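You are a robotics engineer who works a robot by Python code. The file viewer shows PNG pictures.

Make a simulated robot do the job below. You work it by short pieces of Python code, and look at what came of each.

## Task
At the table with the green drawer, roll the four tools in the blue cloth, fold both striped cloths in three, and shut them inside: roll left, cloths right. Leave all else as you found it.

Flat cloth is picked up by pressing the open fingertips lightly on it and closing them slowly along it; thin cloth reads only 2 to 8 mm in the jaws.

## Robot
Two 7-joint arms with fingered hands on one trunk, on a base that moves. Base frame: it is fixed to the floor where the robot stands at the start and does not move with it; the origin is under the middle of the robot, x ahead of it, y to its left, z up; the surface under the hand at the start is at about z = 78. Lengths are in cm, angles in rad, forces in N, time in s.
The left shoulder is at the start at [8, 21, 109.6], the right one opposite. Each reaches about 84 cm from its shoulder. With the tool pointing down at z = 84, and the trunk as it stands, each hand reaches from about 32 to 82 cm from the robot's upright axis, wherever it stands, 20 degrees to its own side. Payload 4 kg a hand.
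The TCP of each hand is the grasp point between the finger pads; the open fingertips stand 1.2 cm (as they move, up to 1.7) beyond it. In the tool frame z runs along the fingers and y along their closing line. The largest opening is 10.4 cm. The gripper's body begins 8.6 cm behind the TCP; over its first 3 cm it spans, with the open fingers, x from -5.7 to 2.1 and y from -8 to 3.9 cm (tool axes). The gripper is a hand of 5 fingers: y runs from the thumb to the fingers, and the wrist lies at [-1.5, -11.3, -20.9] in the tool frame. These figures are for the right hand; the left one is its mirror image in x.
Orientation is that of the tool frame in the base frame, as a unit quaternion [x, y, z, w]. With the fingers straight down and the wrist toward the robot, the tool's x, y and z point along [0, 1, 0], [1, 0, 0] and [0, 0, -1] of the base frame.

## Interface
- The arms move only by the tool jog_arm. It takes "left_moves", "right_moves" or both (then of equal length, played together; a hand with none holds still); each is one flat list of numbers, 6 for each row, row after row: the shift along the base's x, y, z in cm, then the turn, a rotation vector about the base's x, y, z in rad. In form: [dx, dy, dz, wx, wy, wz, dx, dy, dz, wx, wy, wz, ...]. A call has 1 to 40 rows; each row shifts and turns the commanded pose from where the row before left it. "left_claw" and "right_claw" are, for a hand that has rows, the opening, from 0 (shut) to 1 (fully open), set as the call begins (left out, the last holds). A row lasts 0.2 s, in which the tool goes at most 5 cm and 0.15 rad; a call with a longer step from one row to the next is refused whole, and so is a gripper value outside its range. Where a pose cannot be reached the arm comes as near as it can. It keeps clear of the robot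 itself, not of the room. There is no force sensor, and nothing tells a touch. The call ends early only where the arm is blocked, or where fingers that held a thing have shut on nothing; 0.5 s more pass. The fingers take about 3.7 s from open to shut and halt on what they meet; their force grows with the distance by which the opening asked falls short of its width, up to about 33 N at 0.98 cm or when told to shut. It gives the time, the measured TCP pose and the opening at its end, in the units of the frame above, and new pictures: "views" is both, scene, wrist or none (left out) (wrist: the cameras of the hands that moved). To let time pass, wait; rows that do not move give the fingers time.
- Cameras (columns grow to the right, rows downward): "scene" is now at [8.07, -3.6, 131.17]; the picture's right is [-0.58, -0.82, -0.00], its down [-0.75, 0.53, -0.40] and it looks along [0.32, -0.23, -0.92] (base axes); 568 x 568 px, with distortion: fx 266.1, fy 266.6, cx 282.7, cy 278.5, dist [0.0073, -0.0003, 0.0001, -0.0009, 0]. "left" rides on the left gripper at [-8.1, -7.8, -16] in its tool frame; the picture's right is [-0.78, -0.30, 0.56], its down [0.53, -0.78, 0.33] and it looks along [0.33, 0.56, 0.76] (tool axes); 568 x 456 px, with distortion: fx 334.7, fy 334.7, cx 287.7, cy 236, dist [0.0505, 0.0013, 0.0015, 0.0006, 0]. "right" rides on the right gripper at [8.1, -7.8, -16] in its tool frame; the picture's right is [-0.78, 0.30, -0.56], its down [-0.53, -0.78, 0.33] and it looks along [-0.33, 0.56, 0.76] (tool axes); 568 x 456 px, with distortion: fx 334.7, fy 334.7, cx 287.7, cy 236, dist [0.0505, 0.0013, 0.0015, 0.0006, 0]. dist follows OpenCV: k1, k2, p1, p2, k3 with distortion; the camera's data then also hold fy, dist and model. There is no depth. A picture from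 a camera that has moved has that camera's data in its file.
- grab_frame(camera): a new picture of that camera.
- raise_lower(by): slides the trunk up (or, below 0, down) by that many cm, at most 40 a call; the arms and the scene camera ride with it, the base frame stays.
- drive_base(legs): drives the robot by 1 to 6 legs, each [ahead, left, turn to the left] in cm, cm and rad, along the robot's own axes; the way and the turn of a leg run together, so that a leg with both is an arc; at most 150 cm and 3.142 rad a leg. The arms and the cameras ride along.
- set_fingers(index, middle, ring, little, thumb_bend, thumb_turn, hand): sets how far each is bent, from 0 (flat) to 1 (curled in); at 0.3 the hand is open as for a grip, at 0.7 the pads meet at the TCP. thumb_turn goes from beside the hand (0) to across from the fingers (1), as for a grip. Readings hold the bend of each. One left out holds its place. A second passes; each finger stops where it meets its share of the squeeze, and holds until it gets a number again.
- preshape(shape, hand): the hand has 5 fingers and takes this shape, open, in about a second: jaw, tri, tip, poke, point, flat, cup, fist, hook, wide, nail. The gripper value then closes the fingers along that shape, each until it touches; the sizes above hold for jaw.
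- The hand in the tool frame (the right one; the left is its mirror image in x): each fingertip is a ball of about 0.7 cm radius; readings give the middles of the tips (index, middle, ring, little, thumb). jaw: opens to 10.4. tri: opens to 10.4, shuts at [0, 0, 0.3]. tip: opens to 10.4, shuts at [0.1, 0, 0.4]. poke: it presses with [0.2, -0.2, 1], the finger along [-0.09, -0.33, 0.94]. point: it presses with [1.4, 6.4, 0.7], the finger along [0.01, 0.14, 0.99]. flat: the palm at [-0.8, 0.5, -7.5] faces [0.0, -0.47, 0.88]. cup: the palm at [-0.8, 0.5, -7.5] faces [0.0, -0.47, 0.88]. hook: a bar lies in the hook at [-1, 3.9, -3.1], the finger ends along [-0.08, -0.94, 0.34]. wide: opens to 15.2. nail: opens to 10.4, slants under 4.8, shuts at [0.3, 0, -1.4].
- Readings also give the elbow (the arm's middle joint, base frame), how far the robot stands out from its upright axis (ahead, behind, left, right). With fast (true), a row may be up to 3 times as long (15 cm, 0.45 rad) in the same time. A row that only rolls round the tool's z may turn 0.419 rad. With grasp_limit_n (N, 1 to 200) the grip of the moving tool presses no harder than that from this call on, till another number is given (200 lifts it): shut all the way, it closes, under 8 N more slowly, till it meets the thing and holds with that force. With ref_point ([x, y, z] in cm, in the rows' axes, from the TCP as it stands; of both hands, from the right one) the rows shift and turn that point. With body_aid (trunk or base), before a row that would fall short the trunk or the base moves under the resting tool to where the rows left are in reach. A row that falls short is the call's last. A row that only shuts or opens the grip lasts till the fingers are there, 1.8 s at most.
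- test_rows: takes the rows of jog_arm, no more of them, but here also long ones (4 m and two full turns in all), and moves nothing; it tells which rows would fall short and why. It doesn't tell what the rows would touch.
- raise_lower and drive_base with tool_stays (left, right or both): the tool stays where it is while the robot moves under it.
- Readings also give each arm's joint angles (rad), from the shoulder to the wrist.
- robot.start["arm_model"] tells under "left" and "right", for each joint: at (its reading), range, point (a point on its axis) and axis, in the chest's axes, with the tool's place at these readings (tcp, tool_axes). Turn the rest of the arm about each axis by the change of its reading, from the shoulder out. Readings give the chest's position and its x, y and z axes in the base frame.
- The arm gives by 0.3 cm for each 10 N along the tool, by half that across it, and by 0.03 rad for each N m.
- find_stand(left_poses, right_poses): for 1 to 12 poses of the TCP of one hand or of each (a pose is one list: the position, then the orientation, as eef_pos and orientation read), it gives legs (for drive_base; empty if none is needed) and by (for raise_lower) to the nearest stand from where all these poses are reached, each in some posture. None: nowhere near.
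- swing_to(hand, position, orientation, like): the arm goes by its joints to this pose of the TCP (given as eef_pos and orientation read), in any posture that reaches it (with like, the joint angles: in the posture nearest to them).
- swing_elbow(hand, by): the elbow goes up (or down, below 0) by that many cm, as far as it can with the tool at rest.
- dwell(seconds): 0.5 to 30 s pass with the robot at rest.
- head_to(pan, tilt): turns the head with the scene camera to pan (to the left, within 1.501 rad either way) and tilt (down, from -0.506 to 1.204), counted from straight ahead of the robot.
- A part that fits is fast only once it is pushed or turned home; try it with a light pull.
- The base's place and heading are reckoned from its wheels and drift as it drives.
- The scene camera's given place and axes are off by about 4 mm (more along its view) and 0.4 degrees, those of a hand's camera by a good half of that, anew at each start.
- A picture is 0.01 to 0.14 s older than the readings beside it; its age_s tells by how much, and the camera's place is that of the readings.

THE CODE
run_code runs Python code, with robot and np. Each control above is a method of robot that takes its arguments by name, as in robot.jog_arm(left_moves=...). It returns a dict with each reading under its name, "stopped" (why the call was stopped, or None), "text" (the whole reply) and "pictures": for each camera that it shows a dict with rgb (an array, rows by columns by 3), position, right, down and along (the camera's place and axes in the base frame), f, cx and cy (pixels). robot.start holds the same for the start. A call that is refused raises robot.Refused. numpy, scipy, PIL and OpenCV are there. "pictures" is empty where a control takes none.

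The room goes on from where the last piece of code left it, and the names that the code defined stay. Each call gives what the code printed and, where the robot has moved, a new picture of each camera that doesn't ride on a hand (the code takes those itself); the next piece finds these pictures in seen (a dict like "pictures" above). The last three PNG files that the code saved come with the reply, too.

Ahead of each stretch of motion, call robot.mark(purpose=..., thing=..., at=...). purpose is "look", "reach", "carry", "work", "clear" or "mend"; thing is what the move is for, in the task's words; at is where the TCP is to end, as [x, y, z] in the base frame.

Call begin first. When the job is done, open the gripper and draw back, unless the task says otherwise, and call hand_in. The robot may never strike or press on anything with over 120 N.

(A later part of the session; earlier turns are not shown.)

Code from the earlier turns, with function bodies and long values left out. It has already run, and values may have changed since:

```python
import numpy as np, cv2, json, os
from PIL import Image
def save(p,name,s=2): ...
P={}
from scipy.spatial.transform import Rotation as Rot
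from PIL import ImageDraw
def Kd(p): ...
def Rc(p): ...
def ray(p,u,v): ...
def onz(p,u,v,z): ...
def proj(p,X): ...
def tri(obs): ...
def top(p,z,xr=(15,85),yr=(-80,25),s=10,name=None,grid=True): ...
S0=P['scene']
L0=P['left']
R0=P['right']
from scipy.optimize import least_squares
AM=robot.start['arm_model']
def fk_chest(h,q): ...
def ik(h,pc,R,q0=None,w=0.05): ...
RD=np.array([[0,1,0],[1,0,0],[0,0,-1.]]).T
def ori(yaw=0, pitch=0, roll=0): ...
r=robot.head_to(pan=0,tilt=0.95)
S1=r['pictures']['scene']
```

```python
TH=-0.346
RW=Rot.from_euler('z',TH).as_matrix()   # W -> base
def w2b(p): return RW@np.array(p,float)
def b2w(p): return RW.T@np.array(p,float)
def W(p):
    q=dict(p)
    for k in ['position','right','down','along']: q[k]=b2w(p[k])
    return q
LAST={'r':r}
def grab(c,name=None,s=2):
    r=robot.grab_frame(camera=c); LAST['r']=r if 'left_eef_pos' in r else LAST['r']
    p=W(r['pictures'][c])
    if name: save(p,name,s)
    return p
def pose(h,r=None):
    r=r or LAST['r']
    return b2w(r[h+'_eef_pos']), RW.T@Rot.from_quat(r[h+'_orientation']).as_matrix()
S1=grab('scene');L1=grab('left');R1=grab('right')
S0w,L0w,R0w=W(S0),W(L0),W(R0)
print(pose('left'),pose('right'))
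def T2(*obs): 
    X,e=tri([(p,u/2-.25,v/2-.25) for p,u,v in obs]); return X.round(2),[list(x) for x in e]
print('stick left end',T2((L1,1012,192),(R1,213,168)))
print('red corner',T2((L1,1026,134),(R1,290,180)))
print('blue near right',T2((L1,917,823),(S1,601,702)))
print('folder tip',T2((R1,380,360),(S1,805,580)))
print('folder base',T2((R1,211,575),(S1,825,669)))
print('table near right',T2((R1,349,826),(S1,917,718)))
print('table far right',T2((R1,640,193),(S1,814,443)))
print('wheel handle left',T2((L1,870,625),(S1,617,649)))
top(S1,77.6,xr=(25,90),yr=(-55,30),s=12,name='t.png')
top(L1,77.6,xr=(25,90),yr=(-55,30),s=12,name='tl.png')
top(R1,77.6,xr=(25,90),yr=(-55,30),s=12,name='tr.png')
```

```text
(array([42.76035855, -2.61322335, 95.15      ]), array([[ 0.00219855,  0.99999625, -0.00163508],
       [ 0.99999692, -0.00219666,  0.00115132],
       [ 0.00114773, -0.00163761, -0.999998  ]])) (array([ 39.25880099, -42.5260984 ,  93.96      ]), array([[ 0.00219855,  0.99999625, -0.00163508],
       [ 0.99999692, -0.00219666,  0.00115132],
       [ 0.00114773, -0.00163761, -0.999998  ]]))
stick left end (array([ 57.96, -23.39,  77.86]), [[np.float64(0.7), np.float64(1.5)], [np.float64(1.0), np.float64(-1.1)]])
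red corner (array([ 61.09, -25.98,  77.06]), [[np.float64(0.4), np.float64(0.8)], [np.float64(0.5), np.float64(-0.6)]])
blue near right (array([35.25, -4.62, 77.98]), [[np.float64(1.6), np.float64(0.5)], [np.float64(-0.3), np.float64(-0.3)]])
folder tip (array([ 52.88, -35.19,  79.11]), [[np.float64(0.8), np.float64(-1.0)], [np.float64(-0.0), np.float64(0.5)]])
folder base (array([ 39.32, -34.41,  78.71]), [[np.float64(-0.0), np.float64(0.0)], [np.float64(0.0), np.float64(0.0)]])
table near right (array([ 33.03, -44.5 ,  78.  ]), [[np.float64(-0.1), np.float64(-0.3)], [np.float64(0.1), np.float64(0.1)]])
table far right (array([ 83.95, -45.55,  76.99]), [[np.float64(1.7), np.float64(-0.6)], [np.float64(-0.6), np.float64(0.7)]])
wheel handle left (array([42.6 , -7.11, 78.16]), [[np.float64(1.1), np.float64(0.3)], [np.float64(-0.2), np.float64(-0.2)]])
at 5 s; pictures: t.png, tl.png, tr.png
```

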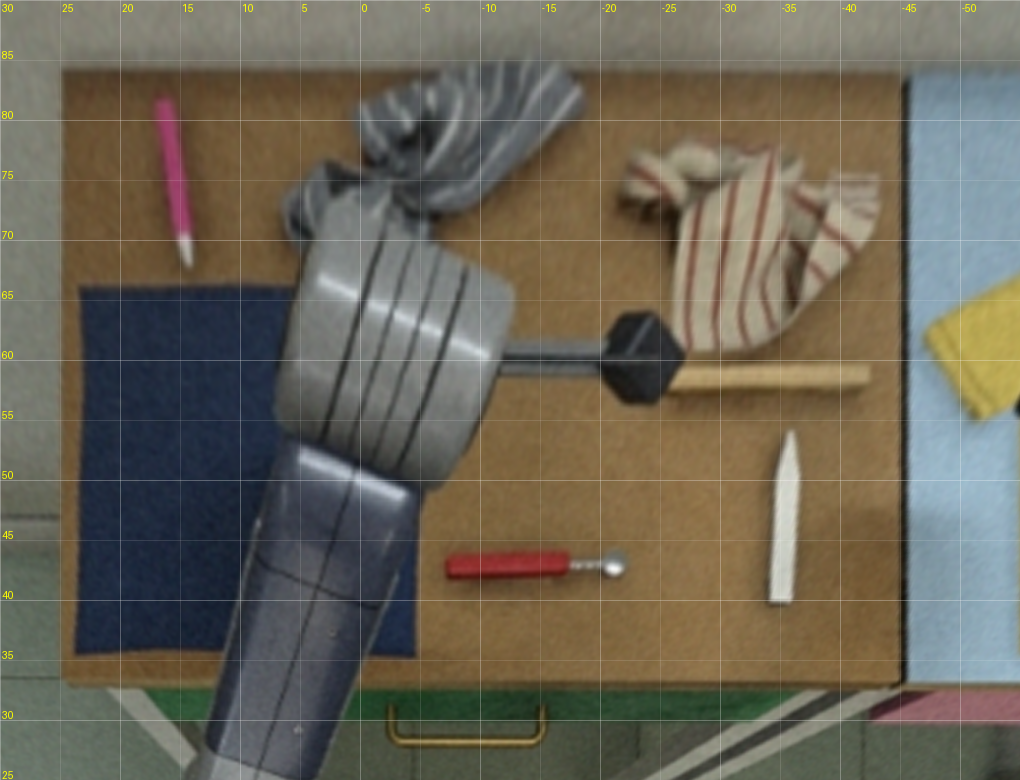

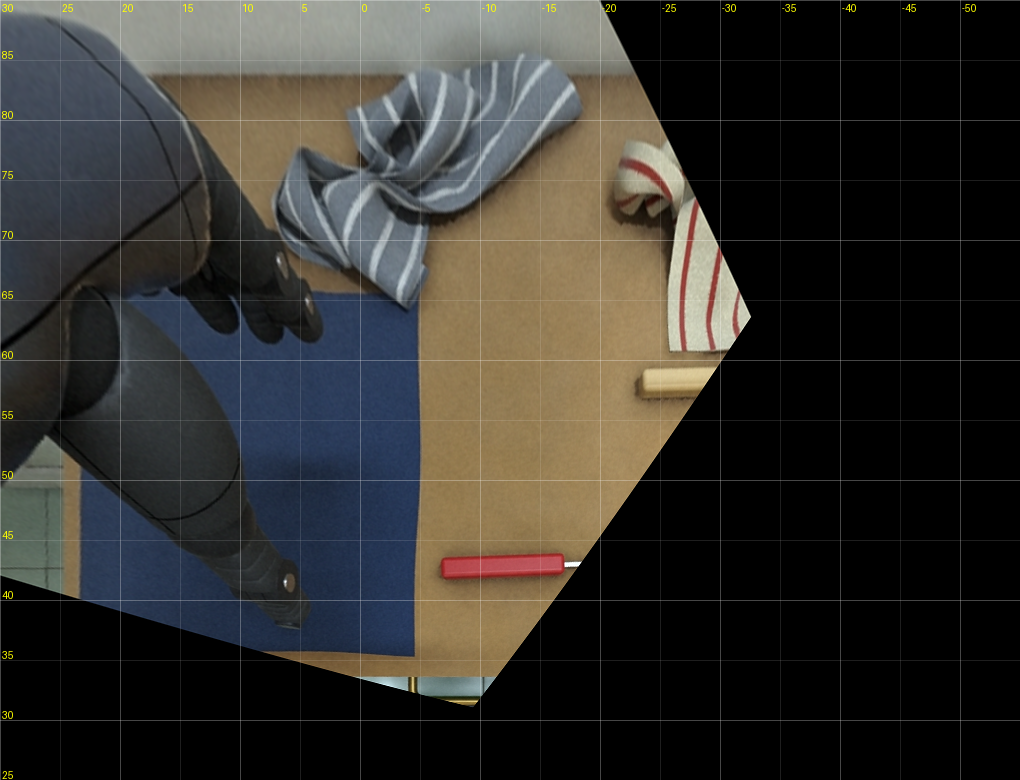

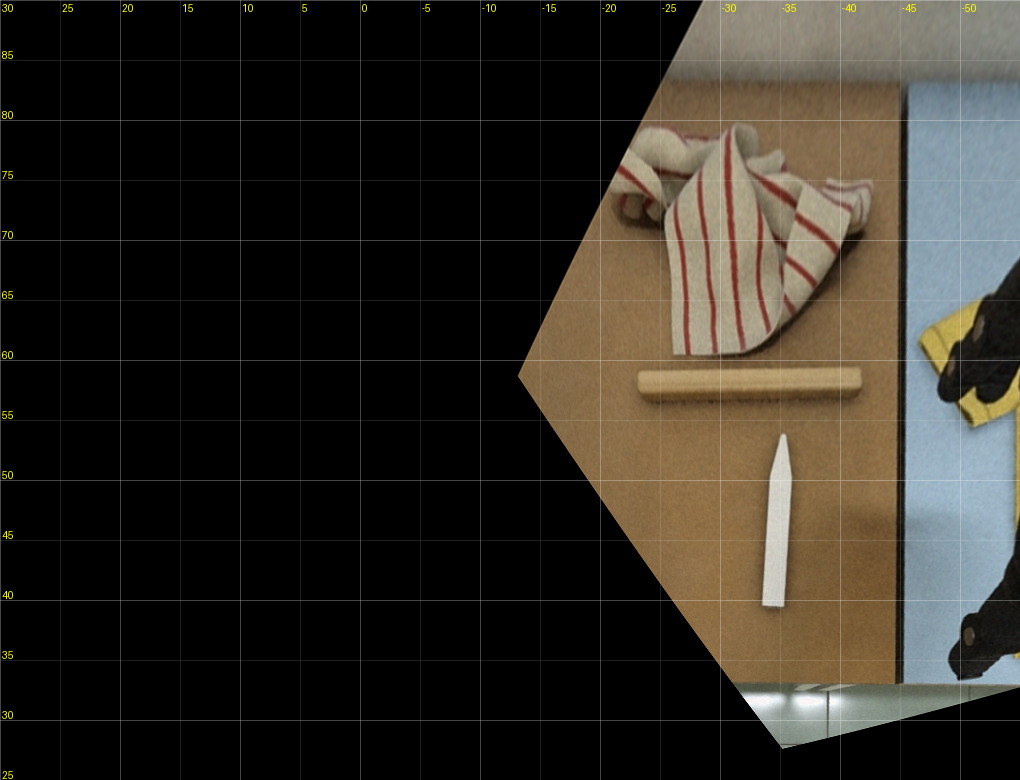

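```python
from scipy.spatial.transform import Slerp
from scipy.interpolate import PchipInterpolator
from scipy.ndimage import gaussian_filter1d
CMD={h:pose(h) for h in ['left','right']}
def mark(purpose,thing,at): robot.mark(purpose=purpose,thing=thing,at=[float(round(x,1)) for x in w2b(at)])
def dense(h,wps,v,w,smooth,start=None):
    st=start or CMD[h]
    Ps=[np.array(st[0],float)]; Rs=[st[1]]; ts=[0]
    for wp in wps:
        p=np.array(wp[0],float); R=wp[1] if wp[1] is not None else Rs[-1]
        vv=wp[2] if len(wp)>2 else v
        dt=max(np.linalg.norm(p-Ps[-1])/vv,Rot.from_matrix(R@Rs[-1].T).magnitude()/w,1e-3)
        Ps.append(p);Rs.append(R);ts.append(ts[-1]+dt)
    ts=np.array(ts); Ps=np.array(Ps); sl=Slerp(ts,Rot.from_matrix(Rs))
    return ts,Ps,sl
def sample(ts,Ps,sl,n,smooth):
    # n rows; corners and ends are rounded over about 'smooth' rows
    K=10; pad=int(np.ceil(2*smooth*K)); m=n*K
    t=np.clip((np.arange(m+1)-pad/2)/(m-pad),0,1)*ts[-1] if m>pad*1.5 else np.linspace(0,ts[-1],m+1)
    X=np.stack([np.interp(t,ts,Ps[:,i]) for i in range(3)],1)
    Q=sl(np.clip(t,0,ts[-1])).as_quat()
    for i in range(1,len(Q)):
        if Q[i]@Q[i-1]<0: Q[i]=-Q[i]
    if smooth>0:
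        X2=gaussian_filter1d(X,smooth*K/1.6,axis=0,mode='nearest'); Q2=gaussian_filter1d(Q,smooth*K/1.6,axis=0,mode='nearest')
        X2[0]=X[0];X2[-1]=X[-1];Q2[0]=Q[0];Q2[-1]=Q[-1]; X,Q=X2,Q2
    return X[::K],Rot.from_quat(Q[::K])
def torows(X,Q):
    rows=[]
    for i in range(1,len(X)):
        rows+=list(w2b(X[i]-X[i-1]))+list(w2b((Q[i]*Q[i-1].inv()).as_rotvec()))
    return [float(round(x,5)) for x in rows]
def plan(L=None,R=None,v=3.5,w=0.12,smooth=0.8,n=None,nmin=1):
    D={h:dense(h,wps,v,w,smooth) for h,wps in (('left',L),('right',R)) if wps}
    N=n or max(nmin,int(np.ceil(max(d[0][-1] for d in D.values())+2*smooth)))
    return {h:sample(*d,N,smooth) for h,d in D.items()}
def eul(R):
    M=R@RD.T; a=Rot.from_matrix(M).as_euler('ZXY',degrees=True); return np.round([a[0],-a[2],a[1]],1)
def show(r,hs=('left','right')):
    for h in hs:
        p,R=pose(h,r)
        print(h,'at',p.round(2),'cmd-err',(p-CMD[h][0]).round(2),'ypr',eul(R),'rot-err %.3f'%Rot.from_matrix(R@CMD[h][1].T).magnitude(),'gap',r[h+'_finger_gap'],r[h+'_shape'],'elbow',b2w(r[h+'_elbow']).round(0),'q',np.round(r[h+'_joint angles'],2))
    print('t',r['time'],'stopped',r['stopped'],'chest',b2w(r['chest position']).round(1))
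def tips(h,r=None):
    r=r or LAST['r']; p,R=pose(h,r); return (np.array(r[h+'_fingertips'])@R.T+p).round(2)
def run(pl,lc=None,rc=None,test=False,quiet=False,**kw):
    N=len(next(iter(pl.values()))[0])-1
    if test:
        a={h+'_moves':torows(*pl[h])[:240] for h in pl}
        r=robot.test_rows(**a); print(N,'rows:',r['text']); return r
    nch=int(np.ceil(N/40)); cuts=np.linspace(0,N,nch+1).astype(int)
    for i0,i1 in zip(cuts[:-1],cuts[1:]):
        a={h+'_moves':torows(pl[h][0][i0:i1+1],pl[h][1][i0:i1+1]) for h in pl}
        if lc is not None: a['left_claw']=float(np.clip(lc/10.4,0,1))
        if rc is not None: a['right_claw']=float(np.clip(rc/10.4,0,1))
        r=robot.jog_arm(**a,**kw); LAST['r']=r
        for h in pl: CMD[h]=(pl[h][0][i1].copy(),pl[h][1][i1].as_matrix())
        if r['stopped']:
            print('STOPPED',r['text']); show(r,list(pl))
            for h in pl: CMD[h]=pose(h,r)
            return r
    if not quiet: show(r,list(pl))
    return r
def move(L=None,R=None,lc=None,rc=None,v=3.5,w=0.12,smooth=0.8,n=None,nmin=1,test=False,**kw):
    return run(plan(L,R,v,w,smooth,n,nmin),lc,rc,test,**kw)
def call(f,**kw):
    r=getattr(robot,f)(**kw); LAST['r']=r; return r
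def resync():
    for h in ['left','right']: CMD[h]=pose(h)
# folder, pen
print('folder',[onz(R1,u/2-.25,v/2-.25,78.0).round(2) for u,v in [(380,360),(191,566),(231,586)]])
print('pen',[onz(S1,u/2-.25,v/2-.25,78.1).round(2) for u,v in [(474,453),(478,510)]], onz(L0w,592/2,125/2,78.1).round(2))
def lean(yaw,deg):  # lean about the closing line (tool y)
    return ori(yaw)@Rot.from_euler('y',deg,degrees=True).as_matrix()
print(lean(-82,25)[:,2],lean(88,-15)[:,2])
move(R=[((45.5,-34.6,84),ori(88)),((45.5,-34.6,77),None)],test=True)
for l in [20,30,35]:
    move(L=[((73,15.2,86),lean(-82,l)),((74.5,15.2,77.5),None)],test=True)
```

```text
folder [array([ 53.48, -35.2 ,  78.  ]), array([ 39.48, -33.57,  78.  ]), array([ 39.45, -35.32,  78.  ])]
pen [array([80.73, 16.09, 78.1 ]), array([67.45, 14.14, 78.1 ])] [66.93 14.5  78.1 ]
[ 0.41850537  0.05881709 -0.90630779] [ 0.25866138 -0.00903265 -0.96592583]
17 rows: every row is in reach
right fingertips at the last pose, as now bent (base frame): [[32.6, -42.3, 76.8], [34.2, -42.8, 76.7], [35.8, -43.4, 77.1], [37.1, -44.2, 79.0], [28.8, -53.3, 76.8]]
17 rows: left hand would fall short: row 15, 16, 17 (row 15: joint 4 at its end (1 is at the shoulder); short by 3.3 cm and 0.017 rad; the last pose is in reach with the trunk moved by -15.0 cm; with body_aid the robot looks for a place from which the rows are in reach)
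left fingertips at the last pose, as now bent (base frame): [[73.5, -16.4, 77.1], [75.1, -16.8, 77.6], [76.5, -17.2, 78.6], [77.3, -17.1, 80.9], [76.4, -5.1, 77.4]]
17 rows: left hand would fall short: row 16, 17 (row 16: joint 4 at its end (1 is at the shoulder); short by 1.1 cm and 0.0 rad; the last pose is in reach with the trunk moved by -5.0 cm; with body_aid the robot looks for a place from which the rows are in reach)
left fingertips at the last pose, as now bent (base frame): [[73.6, -16.4, 77.0], [75.1, -16.8, 77.8], [76.3, -17.2, 79.0], [76.7, -17.0, 81.4], [76.5, -5.1, 77.4]]
17 rows: every row is in reach
left fingertips at the last pose, as now bent (base frame): [[73.7, -16.5, 76.9], [75.0, -16.9, 77.8], [76.2, -17.2, 79.1], [76.4, -17.0, 81.6], [76.5, -5.1, 77.4]]
at 5 s; pictures: scene
```

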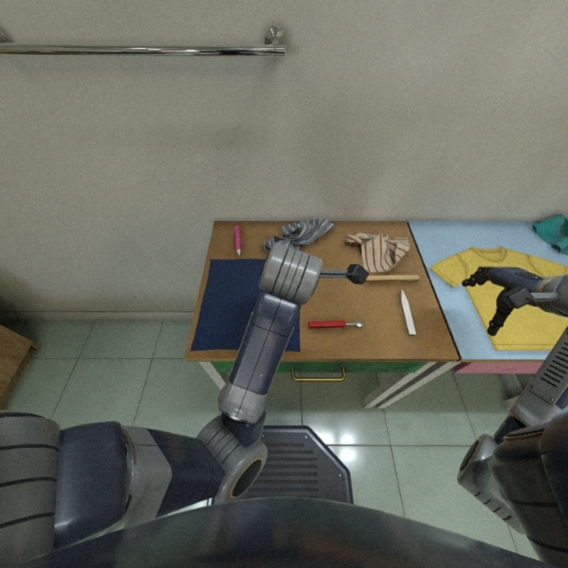

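```python
for z in [20,25,30,35]:
    print(z,[onz(S1,u/2,v/2,z).round(1) for u,v in [(615,852),(695,940),(707,1005)]])
print('leg foot',[onz(S1,u/2,v/2,0).round(1) for u,v in [(729,811),(742,817)]],[onz(S0w,u/2,v/2,0).round(1) for u,v in [(443,702),(454,694),(691,633)]])
print('handle',T2((S1,589,760),(S0w,541,596)),T2((S1,686,760),(S0w,641,568)))
for fw in [0,7]:
  print('fw',fw)
  for (h,x,y,R) in [('left',74.3,15.2,lean(-82,15)),('left',36,21,ori(0,0)),('left',36,21,ori(0,25)),('right',36,-2,ori(0,0)),('right',36,-2,ori(0,25)),('right',48,-2,ori(0,-30)),('right',44,9,ori(0,0)),('right',60,6,ori(0,-35)),('left',60,12,ori(0,-35)),('right',46,-35,ori(88))]:
        q,e=ik(h,np.array([x-fw,y,78.5-121.6]),R); pts=fk_chest(h,q)[2]
        print('  ',h,x,y,eul(R),'err %.1f'%e,q.round(2),'elbow',(pts[3]+[fw,0,121.6]).round(0))
```

```text
20 [array([ 24.8, -10.3,  20. ]), array([ 10.2, -24.7,  20. ]), array([  0.8, -25.5,  20. ])]
25 [array([24.2, -9.9, 25. ]), array([ 10.2, -23.7,  25. ]), array([  1.2, -24.5,  25. ])]
30 [array([23.7, -9.5, 30. ]), array([ 10.2, -22.7,  30. ]), array([  1.6, -23.5,  30. ])]
35 [array([23.1, -9.1, 35. ]), array([ 10.2, -21.7,  35. ]), array([  2. , -22.4,  35. ])]
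leg foot [array([ 36. , -40.8,   0. ]), array([ 34.6, -43.8,   0. ])] [array([34.9, 22.7,  0. ]), array([36. , 19.8,  0. ]), array([ 35. , -40.8,   0. ])]
handle (array([29.54, -3.26, 72.07]), [[np.float64(0.2), np.float64(0.0)], [np.float64(-0.2), np.float64(0.1)]]) (array([ 29.09, -15.43,  73.9 ]), [[np.float64(-0.6), np.float64(-0.2)], [np.float64(0.7), np.float64(0.1)]])
fw 0
   left 74.3 15.2 [-82.  -0.  15.] err 3.8 [ 0.03  1.16  0.8   0.08 -0.02 -0.94 -1.96] elbow [ 35.  21. 108.]
   left 36 21 [-0. -0.  0.] err 0.0 [-0.81 -0.49  0.58  2.04  0.05 -1.01  0.35] elbow [-4. 32. 96.]
   left 36 21 [-0. 25.  0.] err 0.0 [-0.48 -0.72  0.22  1.95 -0.77 -0.3   1.02] elbow [-11.  31. 100.]
   right 36 -2 [-0. -0.  0.] err 0.0 [ 0.62 -0.34 -1.14  1.85 -0.61 -1.13  0.51] elbow [ -2. -16.  94.]
   right 36 -2 [-0. 25.  0.] err 0.0 [ 0.84 -0.97 -0.74  1.77  0.21  0.02 -0.89] elbow [-10.  -3. 106.]
   right 48 -2 [ -0. -30.   0.] err 0.0 [ 0.04  0.71 -0.82  1.14  0.42 -1.56  0.69] elbow [ 26. -23.  98.]
   right 44 9 [-0. -0.  0.] err 0.0 [-0.17  0.51 -1.02  1.38 -0.16 -1.4   1.19] elbow [ 22. -20.  95.]
   right 60 6 [ -0. -35.   0.] err 2.5 [-0.41  1.21 -0.5   0.08  0.47 -1.16  0.47] elbow [ 33. -11. 109.]
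   left 60 12 [ -0. -35.   0.] err 0.0 [-0.23  1.11  0.6   0.3  -0.54 -1.33  0.06] elbow [ 33.  14. 107.]
   right 46 -35 [88. -0.  0.] err 0.0 [ 0.9   0.74 -0.7   0.93  1.06 -1.74 -1.85] elbow [ 19. -37.  98.]
fw 7
   left 74.3 15.2 [-82.  -0.  15.] err 0.0 [-0.03  1.06  0.79  0.31  0.02 -1.18 -1.96] elbow [ 40.  19. 106.]
   left 36 21 [-0. -0.  0.] err 0.0 [-0.77 -0.79  0.37  2.18 -0.1  -0.87  0.62] elbow [ -2.  36. 102.]
   left 36 21 [-0. 25.  0.] err 0.0 [-1.28 -1.02  0.1   2.   -1.23 -0.99  1.99] elbow [  7.  47. 108.]
   right 36 -2 [-0. -0.  0.] err 0.0 [ 0.42 -0.65 -0.92  1.97 -0.8  -0.96  0.51] elbow [ -3. -15.  98.]
   right 36 -2 [-0. 25.  0.] err 0.0 [ 0.59 -1.07 -0.62  1.81  0.26  0.2  -0.84] elbow [ -8.  -7. 109.]
   right 48 -2 [ -0. -30.   0.] err 0.0 [ 0.15  0.52 -0.92  1.43  0.33 -1.66  0.77] elbow [ 28. -25.  95.]
   right 44 9 [-0. -0.  0.] err 0.0 [ 1.18 -0.49 -1.81  1.54 -0.87 -1.14  0.69] elbow [ 8. -9. 95.]
   right 60 6 [ -0. -35.   0.] err 0.0 [-0.33  1.05 -0.7   0.45  0.58 -1.38  0.63] elbow [ 39. -14. 105.]
   left 60 12 [ -0. -35.   0.] err 0.0 [-0.46  0.81  0.68  0.9  -0.47 -1.55 -0.06] elbow [ 33.  11. 100.]
   right 46 -35 [88. -0.  0.] err 0.0 [ 1.16  0.57 -0.81  1.23  1.02 -1.85 -1.84] elbow [ 19. -35.  96.]
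at 5 s; pictures: none, as the robot has not moved
```

```python
mark('reach','the white folder (first of the four tools)',(45.5,-34.6,83))
r=call('drive_base',legs=[[7,4,0]]); resync(); print(b2w(list(r['robot x, y, heading'][:2])+[0]),r['robot x, y, heading'])
r=call('preshape',shape='nail',hand='right'); print(r['right_fingertips'],r['right_finger_gap'])
r=move(R=[((45.6,-34.6,86),ori(87)),((45.6,-34.6,82.5),None)],L=[((60,20,93),lean(-50,10)),((72,18,88),lean(-82,15))],rc=3.2)
print(r['right_fingertips']); print(tips('right'))
R2=grab('right','right.png'); L2=grab('left','left.png')
```

```text
[6.69810416 3.97728559 0.        ] [7.65, 1.47, -0.351]
[[0.09, 5.76, 0.33], [-0.9, -0.44, -4.59], [-2.49, -0.76, -5.35], [-3.7, -0.91, -5.68], [-0.03, -5.92, 0.15]] 10.34
left at [71.94 18.07 88.  ] cmd-err [-0.06  0.07  0.  ] ypr [-82.1   0.1  14.9] rot-err 0.003 gap 10.37 jaw elbow [ 38.  21. 103.] q [-0.14  0.94  0.54  0.86  0.24 -1.55 -1.74]
right at [ 45.59 -34.56  82.6 ] cmd-err [-0.01  0.04  0.1 ] ypr [86.9 -0.2  0.3] rot-err 0.007 gap 3.19 nail elbow [ 17. -38. 100.] q [ 1.36  0.81 -1.17  1.26  1.37 -1.76 -1.73]
t 11.6 stopped None chest [  7.3   3.8 121.7]
[[0.22, 2.24, -1.39], [-0.91, -0.35, -4.74], [-2.56, -0.7, -5.46], [-3.53, -0.76, -6.18], [0.2, -2.37, -1.53]]
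[[ 45.5  -32.3   83.98]
 [ 46.51 -34.94  87.34]
 [ 48.14 -35.38  88.05]
 [ 49.11 -35.49  88.76]
 [ 45.27 -36.91  84.14]]
at 12 s; pictures: scene, right.png, left.png
```

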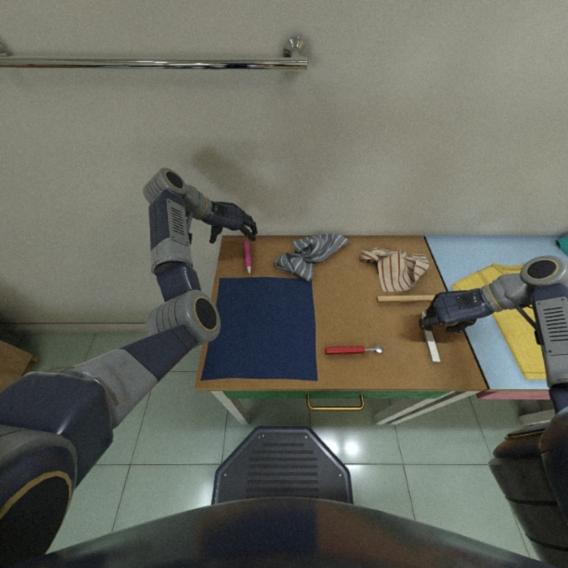

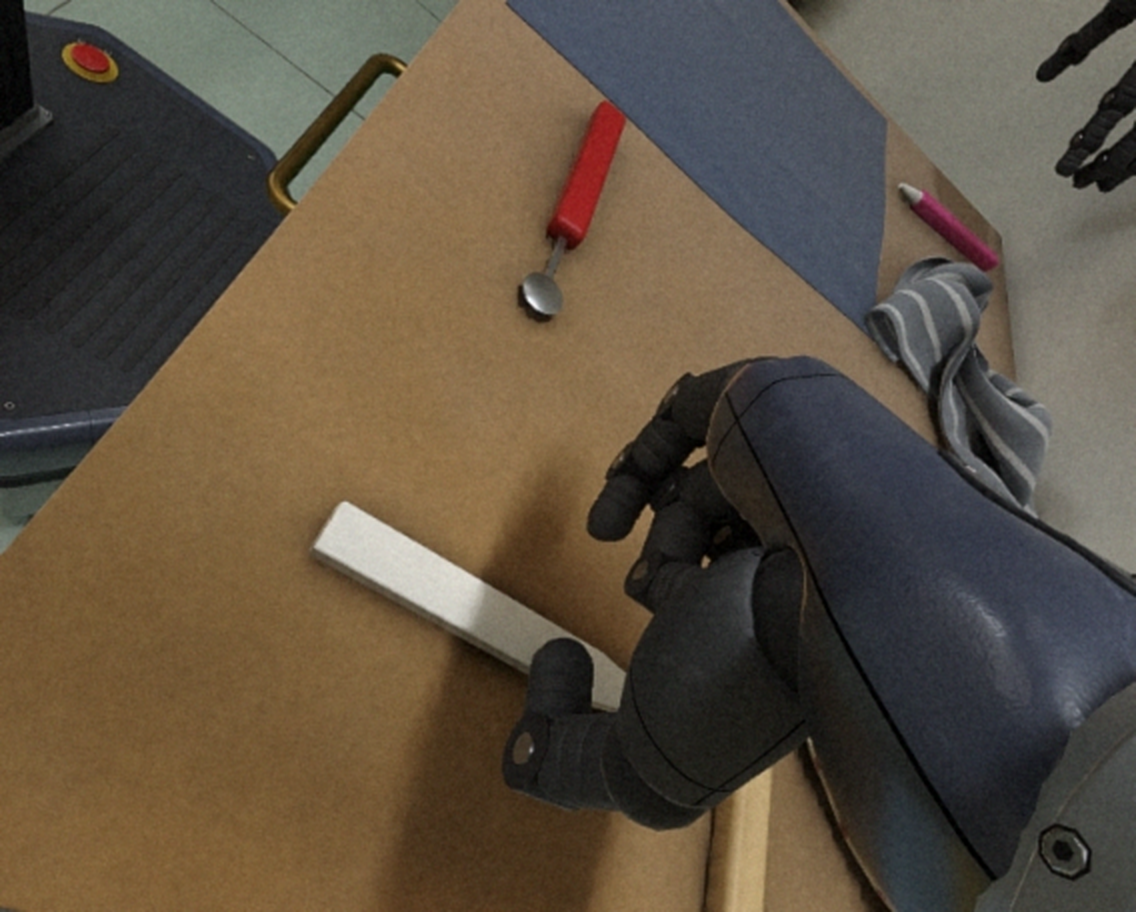

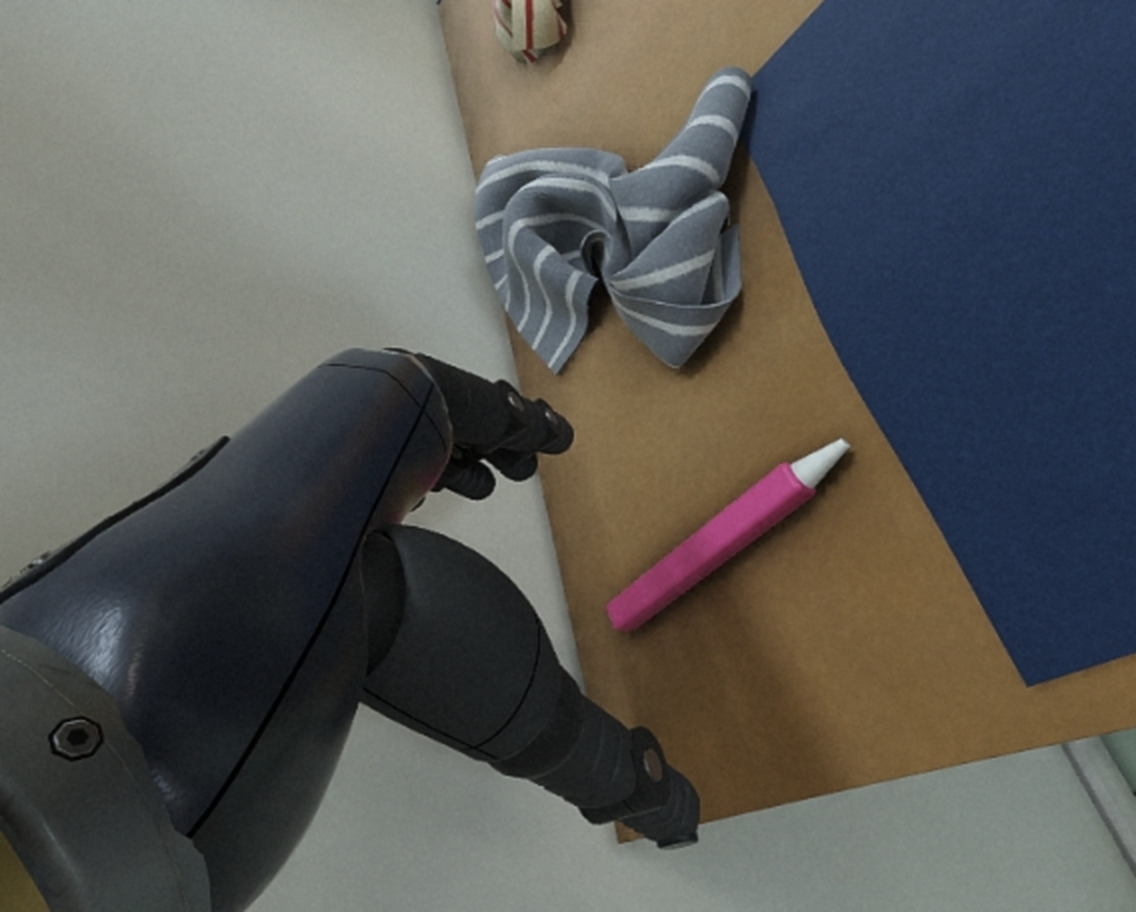

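```python
S2=grab('scene')
def crop(p,box,s,name=None,pts=None,grid=20):
    x0,y0,x1,y1=box
    I=Image.fromarray(p['rgb']).crop(box).resize(((x1-x0)*s,(y1-y0)*s),Image.BICUBIC); D=ImageDraw.Draw(I,'RGBA')
    if grid:
        for x in range(-(-x0//grid)*grid,x1,grid): D.line([((x-x0+.5)*s,0),((x-x0+.5)*s,8)],fill=(255,255,0,255)); D.text(((x-x0+.5)*s+2,8),str(x),fill=(255,255,0,255))
        for y in range(-(-y0//grid)*grid,y1,grid): D.line([(0,(y-y0+.5)*s),(8,(y-y0+.5)*s)],fill=(255,255,0,255)); D.text((10,(y-y0+.5)*s-5),str(y),fill=(255,255,0,255))
    if pts is not None:
        for X in pts:
            u,v=proj(p,X[:3])[0]; rr=(X[3]*p['f']/np.linalg.norm(np.array(X[:3])-p['position'])*s) if len(X)>3 else 3
            D.ellipse([(u-x0+.5)*s-rr,(v-y0+.5)*s-rr,(u-x0+.5)*s+rr,(v-y0+.5)*s+rr],outline=(0,255,0,255))
    if name: I.save(name)
    return I
crop(S2,(180,220,500,420),4,'a.png')
crop(R2,(140,200,380,400),4,'b.png',pts=[list(t)+[0.7] for t in tips('right')])
crop(L2,(200,170,440,450),4,'c.png',pts=[list(t)+[0.7] for t in tips('left')])
```

```text
at 12 s; pictures: a.png, b.png, c.png
```

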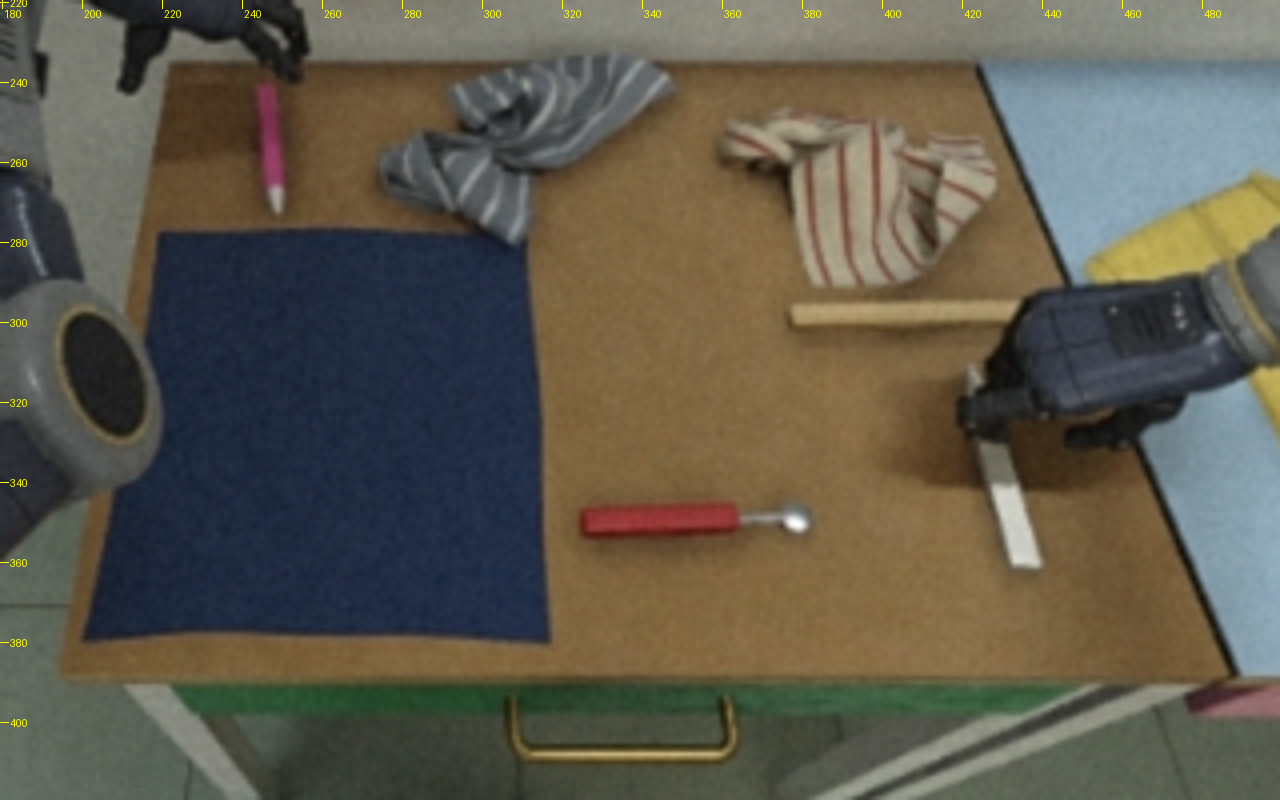

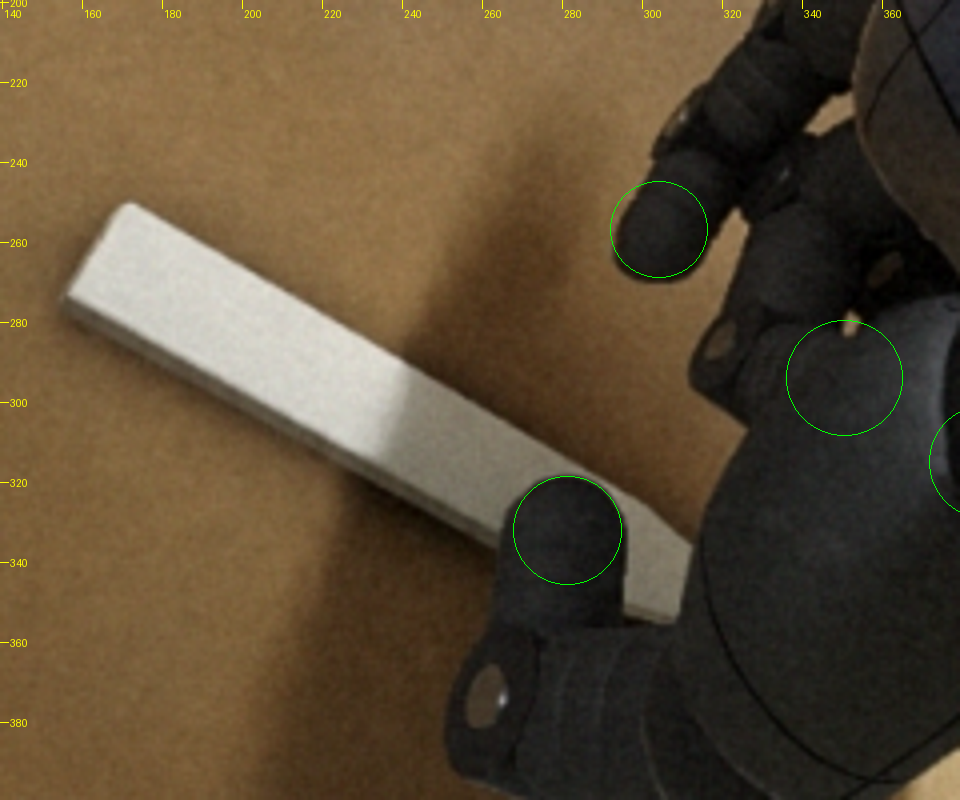

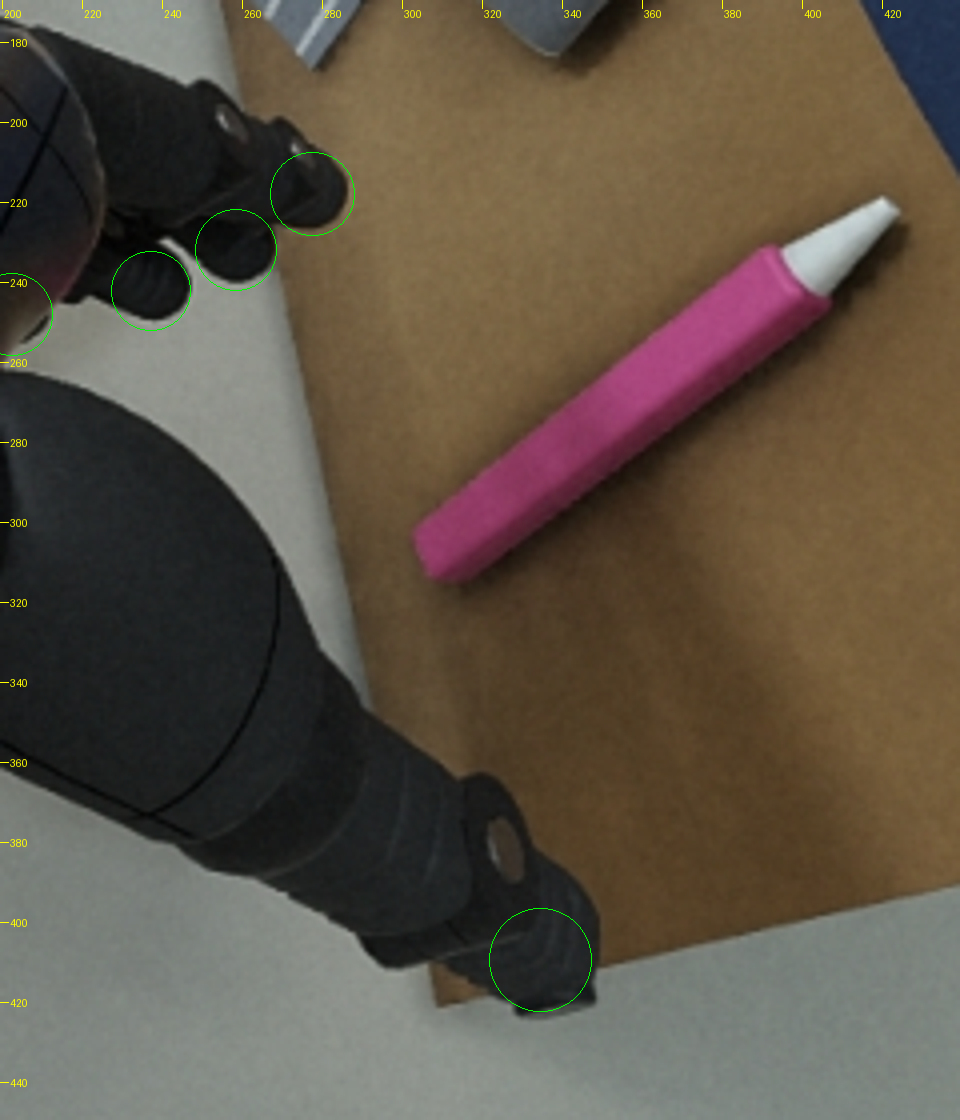

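```python
def x2(u,v): return (u/2-.5,v/2-.5)
def c4(u,v): return (180+u/4-.5,220+v/4-.5)
IM={'S0':(S0w,'scene',0),'L0':(L0w,'left',0),'R0':(R0w,'right',0),'S1':(S1,'scene',1),'L1':(L1,'left',1),'R1':(R1,'right',1),'S2':(S2,'scene',2),'L2':(L2,'left',2),'R2':(R2,'right',2)}
OB={ # name:(dz over the table or None, obs)
'bFL':(0.1,{'S0':x2(266,373),'L0':x2(466,225),'S1':x2(420,518),'S2':c4(159,232),'L2':x2(1029,686),'R2':x2(886,120)}),
'bNR':(0.1,{'S0':x2(537,529),'L1':x2(917,823),'S1':x2(601,702),'S2':c4(551,643),'R2':x2(506,2)}),
'bNL':(0.1,{'L0':x2(422,810),'S1':x2(382,701),'S2':c4(82,642)}),
'tFL':(0,{'S0':x2(248,278),'L0':x2(462,35),'S1':x2(429,443),'S2':c4(169,62),'L2':(308.3,420.8),'R2':x2(1002,234)}),
'tNL':(0,{'L0':x2(400,862),'S2':c4(60,675)}),
'tFR':(0,{'R1':x2(640,193),'S1':x2(814,443),'S2':c4(974,63),'S0':x2(717,194)}),
'tNR':(0,{'R1':x2(349,826),'S2':c4(1231,674)}),
'ptip':(None,{'S0':x2(334,346),'L0':x2(592,125),'S1':x2(478,510),'S2':c4(278,213),'L2':(422,220.8),'R2':x2(900,186)}),
'wheel':(None,{'S0':x2(653,440),'R0':x2(101,703),'S1':x2(718,649),'S2':c4(796,519),'R2':x2(542,295)}),
'redc':(0.2,{'L1':x2(1026,134),'R1':x2(290,180),'S2':c4(809,285)}),
'f1':(None,{'R1':x2(191,566),'R2':(170.5,249),'S2':c4(1011,568)}),
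'f2':(None,{'R1':x2(231,586),'R2':(156,272.7),'S2':c4(1042,567)}),
'gc':(None,{'L2':(277.7,186.8),'S2':c4(447,92),'L1':x2(526,252)}),
}
tipobs=[('L2',tips('left')[0],(276,215.8)),('L2',tips('left')[1],(257.2,229.7)),('L2',tips('left')[2],(236.8,239.3)),('R2',tips('right')[0],(304.8,258)),('R2',tips('right')[4],(280.3,332.7))]
names=list(OB); CAMS=['scene','left','right']
def adj(p,m,b=None):
    q=dict(p); R=Rc(p).T
    pos=p['position']+R@m[:3]; R=R@Rot.from_rotvec(m[3:]).as_matrix()
    if b is not None:
        Z=Rot.from_euler('z',b[2]).as_matrix(); pos=Z@pos+[b[0],b[1],0]; R=Z@R
    q['position']=pos; q['right'],q['down'],q['along']=R.T; return q
X0=np.array([tri([(IM[k][0],*uv) for k,uv in OB[n][1].items()])[0] for n in names])
def unpack(x): return {c:x[6*i:6*i+6] for i,c in enumerate(CAMS)},{0:x[18:21],1:x[21:24],2:np.zeros(3)},x[24],x[25:].reshape(-1,3)
def res(x):
    M,B,zt,X=unpack(x); A={k:adj(p,M[c],B[s]) for k,(p,c,s) in IM.items()}; e=[]
    for n,Xi in zip(names,X):
        for k,uv in OB[n][1].items(): e+=list((proj(A[k],Xi)[0]-uv)/0.6)
        if OB[n][0] is not None: e.append((Xi[2]-zt-OB[n][0])/0.08)
    for k,t,uv in tipobs: e+=list((proj(A[k],t)[0]-uv)/1.0)
    for c,s in zip(CAMS,[1,.55,.55]): e+=list(M[c][:3]/(.3*s))+list(M[c][3:]/(.005*s))
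    for s in (0,1): e+=list(B[s]/[.4,.4,.008])
    return np.array(e)
sol=least_squares(res,np.r_[np.zeros(24),77.6,X0.ravel()],loss='soft_l1')
MNT,B,ZT,X=unpack(sol.x); cov=np.linalg.inv(sol.jac.T@sol.jac)
print('rms',np.sqrt(np.mean(sol.fun**2)),'zt',ZT,'+-',cov[24,24]**.5); print({k:v.round(4) for k,v in MNT.items()},B)
for n,Xi in zip(names,X): print(n,Xi.round(2))
```

```text
rms 0.6495855623669512 zt 77.98078213975015 +- 0.10640792051839973
{'scene': array([ 1.526e-01,  6.400e-02,  5.294e-01, -2.700e-03, -5.000e-04,
       -4.000e-04]), 'left': array([ 0.098 ,  0.204 , -0.4578,  0.0022,  0.0014,  0.001 ]), 'right': array([ 0.015 ,  0.0013, -0.2465,  0.0052, -0.0019, -0.0022])} {0: array([-0.0527624 , -0.01731179, -0.0013997 ]), 1: array([-0.12042321, -0.00331883,  0.00016974]), 2: array([0., 0., 0.])}
bFL [65.13 22.96 78.07]
bNR [34.82 -4.66 78.12]
bNL [35.08 23.24 78.07]
tFL [82.98 24.37 78.02]
tNL [33.31 24.32 77.96]
tFR [ 82.45 -44.71  77.97]
tNR [ 32.92 -44.42  77.99]
ptip [66.47 13.89 78.62]
wheel [ 42.4  -20.77  78.53]
redc [ 60.03 -25.87  78.16]
f1 [ 39.17 -33.38  78.75]
f2 [ 39.1  -35.12  78.86]
gc [79.69  0.72 78.16]
at 12 s; pictures: none, as the robot has not moved
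```

```python
ZT=78.0
def grab(c,name=None,s=2):
    r=robot.grab_frame(camera=c)
    p=adj(W(r['pictures'][c]),MNT[c])
    if name: save(p,name,s)
    return p
R1c=adj(R1,MNT['right'],B[1]); L1c=adj(L1,MNT['left'],B[1]); R2c=grab('right'); L2c=grab('left'); S2c=grab('scene')
ft=onz(R1c,*x2(380,360),78.7); print('folder tip',ft)
print('edges',[onz(R2c,u,v,78.7).round(2) for u,v in [(170.5,249),(156,272.7),(240,289),(235,315.7),(296,322.5)]])
fb=np.array([39.13,-34.25,78.7]); d=(ft-fb)/np.linalg.norm(ft-fb); ang=np.degrees(np.arctan2(d[1],d[0])); c=fb+d*6.3; print(ang,c)
print('stick',[onz(R1c,*x2(u,v),79.5).round(2) for u,v in [(222,158),(208,172),(510,360),(498,376)]])
print('wheel',[onz(L1c,*x2(u,v),79.1).round(2) for u,v in [(861,615),(881,642),(1083,493),(1109,520)]])
print('pen',[onz(L2c,u,v,79.2).round(2) for u,v in [(303,303),(308,313),(392,230.5),(402,243)]])
```

```text
folder tip [ 53.00162912 -34.91251653  78.7       ]
edges [array([ 39.17, -33.35,  78.7 ]), array([ 39.1 , -35.07,  78.7 ]), array([ 44.34, -33.6 ,  78.7 ]), array([ 44.66, -35.36,  78.7 ]), array([ 49.2 , -33.89,  78.7 ])]
-2.734399642390768 [ 45.4228269  -34.55054883  78.7       ]
stick [array([ 57.27, -23.51,  79.5 ]), array([ 56.02, -23.57,  79.5 ]), array([ 57.75, -40.99,  79.5 ]), array([ 56.21, -40.8 ,  79.5 ])]
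wheel [array([42.54, -7.18, 79.1 ]), array([41.17, -7.3 , 79.1 ]), array([ 42.97, -16.87,  79.1 ]), array([ 41.66, -16.88,  79.1 ])]
pen [array([79.24, 15.21, 79.2 ]), array([78.93, 16.27, 79.2 ]), array([68.59, 13.58, 79.2 ]), array([68.27, 14.86, 79.2 ])]
at 12 s; pictures: none, as the robot has not moved
```

```python
mark('reach','the white folder',(45.6,-34.5,77.3))
r=move(R=[((45.62,-34.5,78.3),ori(87.3),1.5),((45.62,-34.5,77.3),None,0.6)],smooth=0.5)
print(tips('right')[[0,4]])
def hold(h,n=1): return [(CMD[h][0],CMD[h][1])]
def grip(lc=None,rc=None,n=1,**kw):
    a={}
    if lc is not None: a['left_moves']=[0.]*6*n; a['left_claw']=float(np.clip(lc/10.4,0,1))
    if rc is not None: a['right_moves']=[0.]*6*n; a['right_claw']=float(np.clip(rc/10.4,0,1))
    r=call('jog_arm',**a,**kw); show(r,[h for h,c in (('left',lc),('right',rc)) if c is not None]); return r
r=grip(rc=0,grasp_limit_n=5); print(tips('right')[[0,4]])
p=grab('right','right.png')
```

```text
right at [ 45.57 -34.39  77.42] cmd-err [-0.05  0.11  0.12] ypr [87.3  0.1  0. ] rot-err 0.002 gap 3.19 nail elbow [ 17. -37.  99.] q [ 1.34  0.75 -1.19  1.14  1.31 -1.68 -1.85]
t 13.1 stopped None chest [  7.3   3.8 121.7]
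[[ 45.46 -32.15  78.81]
 [ 45.27 -36.75  78.95]]
right at [ 45.57 -34.47  77.43] cmd-err [-0.05  0.03  0.13] ypr [87.3  0.1 -0.1] rot-err 0.003 gap 1.2 nail elbow [ 18. -37.  99.] q [ 1.34  0.75 -1.19  1.14  1.31 -1.68 -1.85]
t 14.6 stopped None chest [  7.3   3.8 121.7]
[[ 45.34 -33.24  78.68]
 [ 45.19 -36.04  78.87]]
at 15 s; pictures: scene, right.png
```

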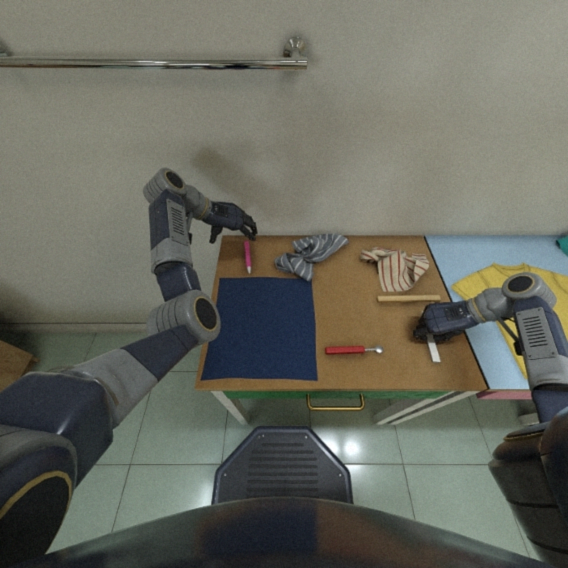

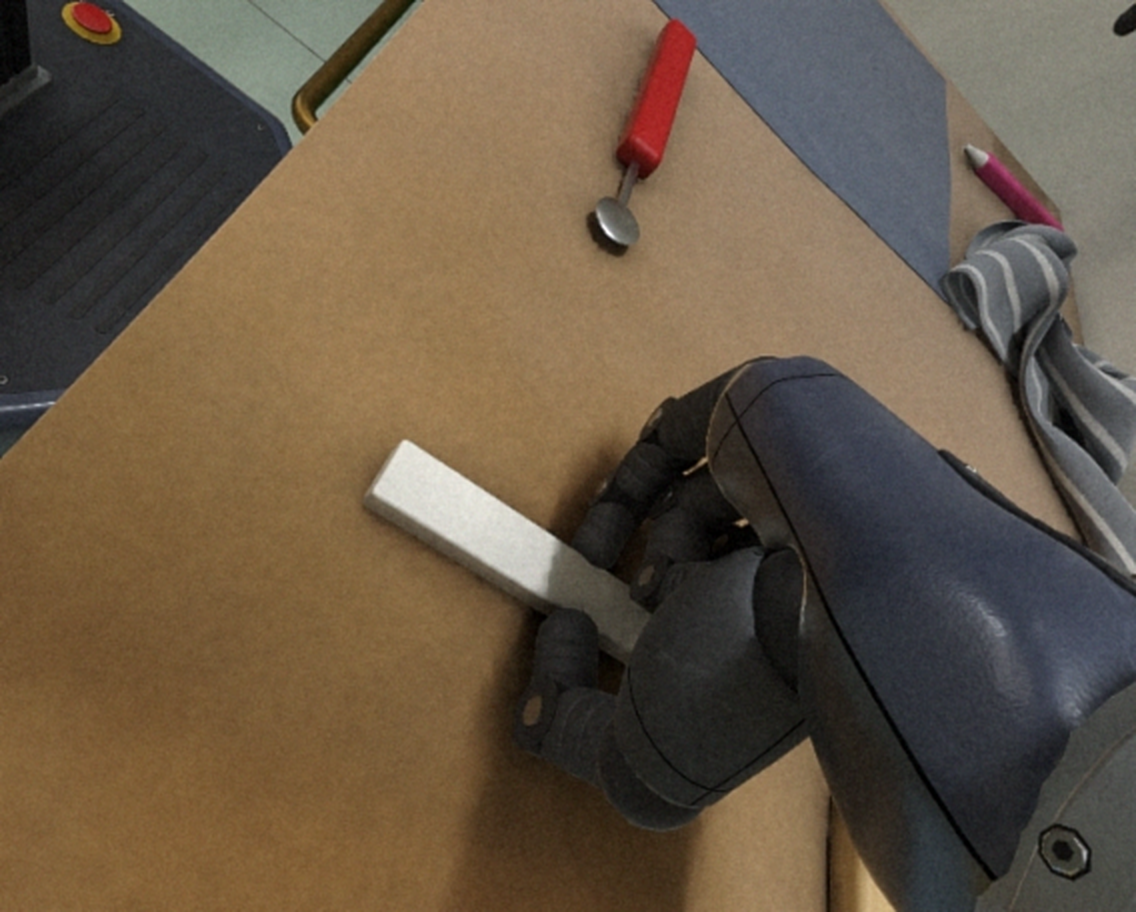

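```python
mark('carry','the white folder',(44.5,9.5,77.7))
r=move(R=[((45.62,-34.5,81.5),None,0.8)],smooth=0.3)
print(tips('right')[[0,4]])
p=grab('right','right.png')
```

```text
right at [ 45.59 -34.43  81.55] cmd-err [-0.03  0.07  0.05] ypr [87.2  0.  -0.1] rot-err 0.002 gap 1.17 nail elbow [ 17. -38. 100.] q [ 1.36  0.8  -1.18  1.24  1.35 -1.75 -1.76]
t 16.3 stopped None chest [  7.3   3.8 121.6]
[[ 45.37 -33.2   82.8 ]
 [ 45.21 -35.99  82.99]]
at 16 s; pictures: scene, right.png
```

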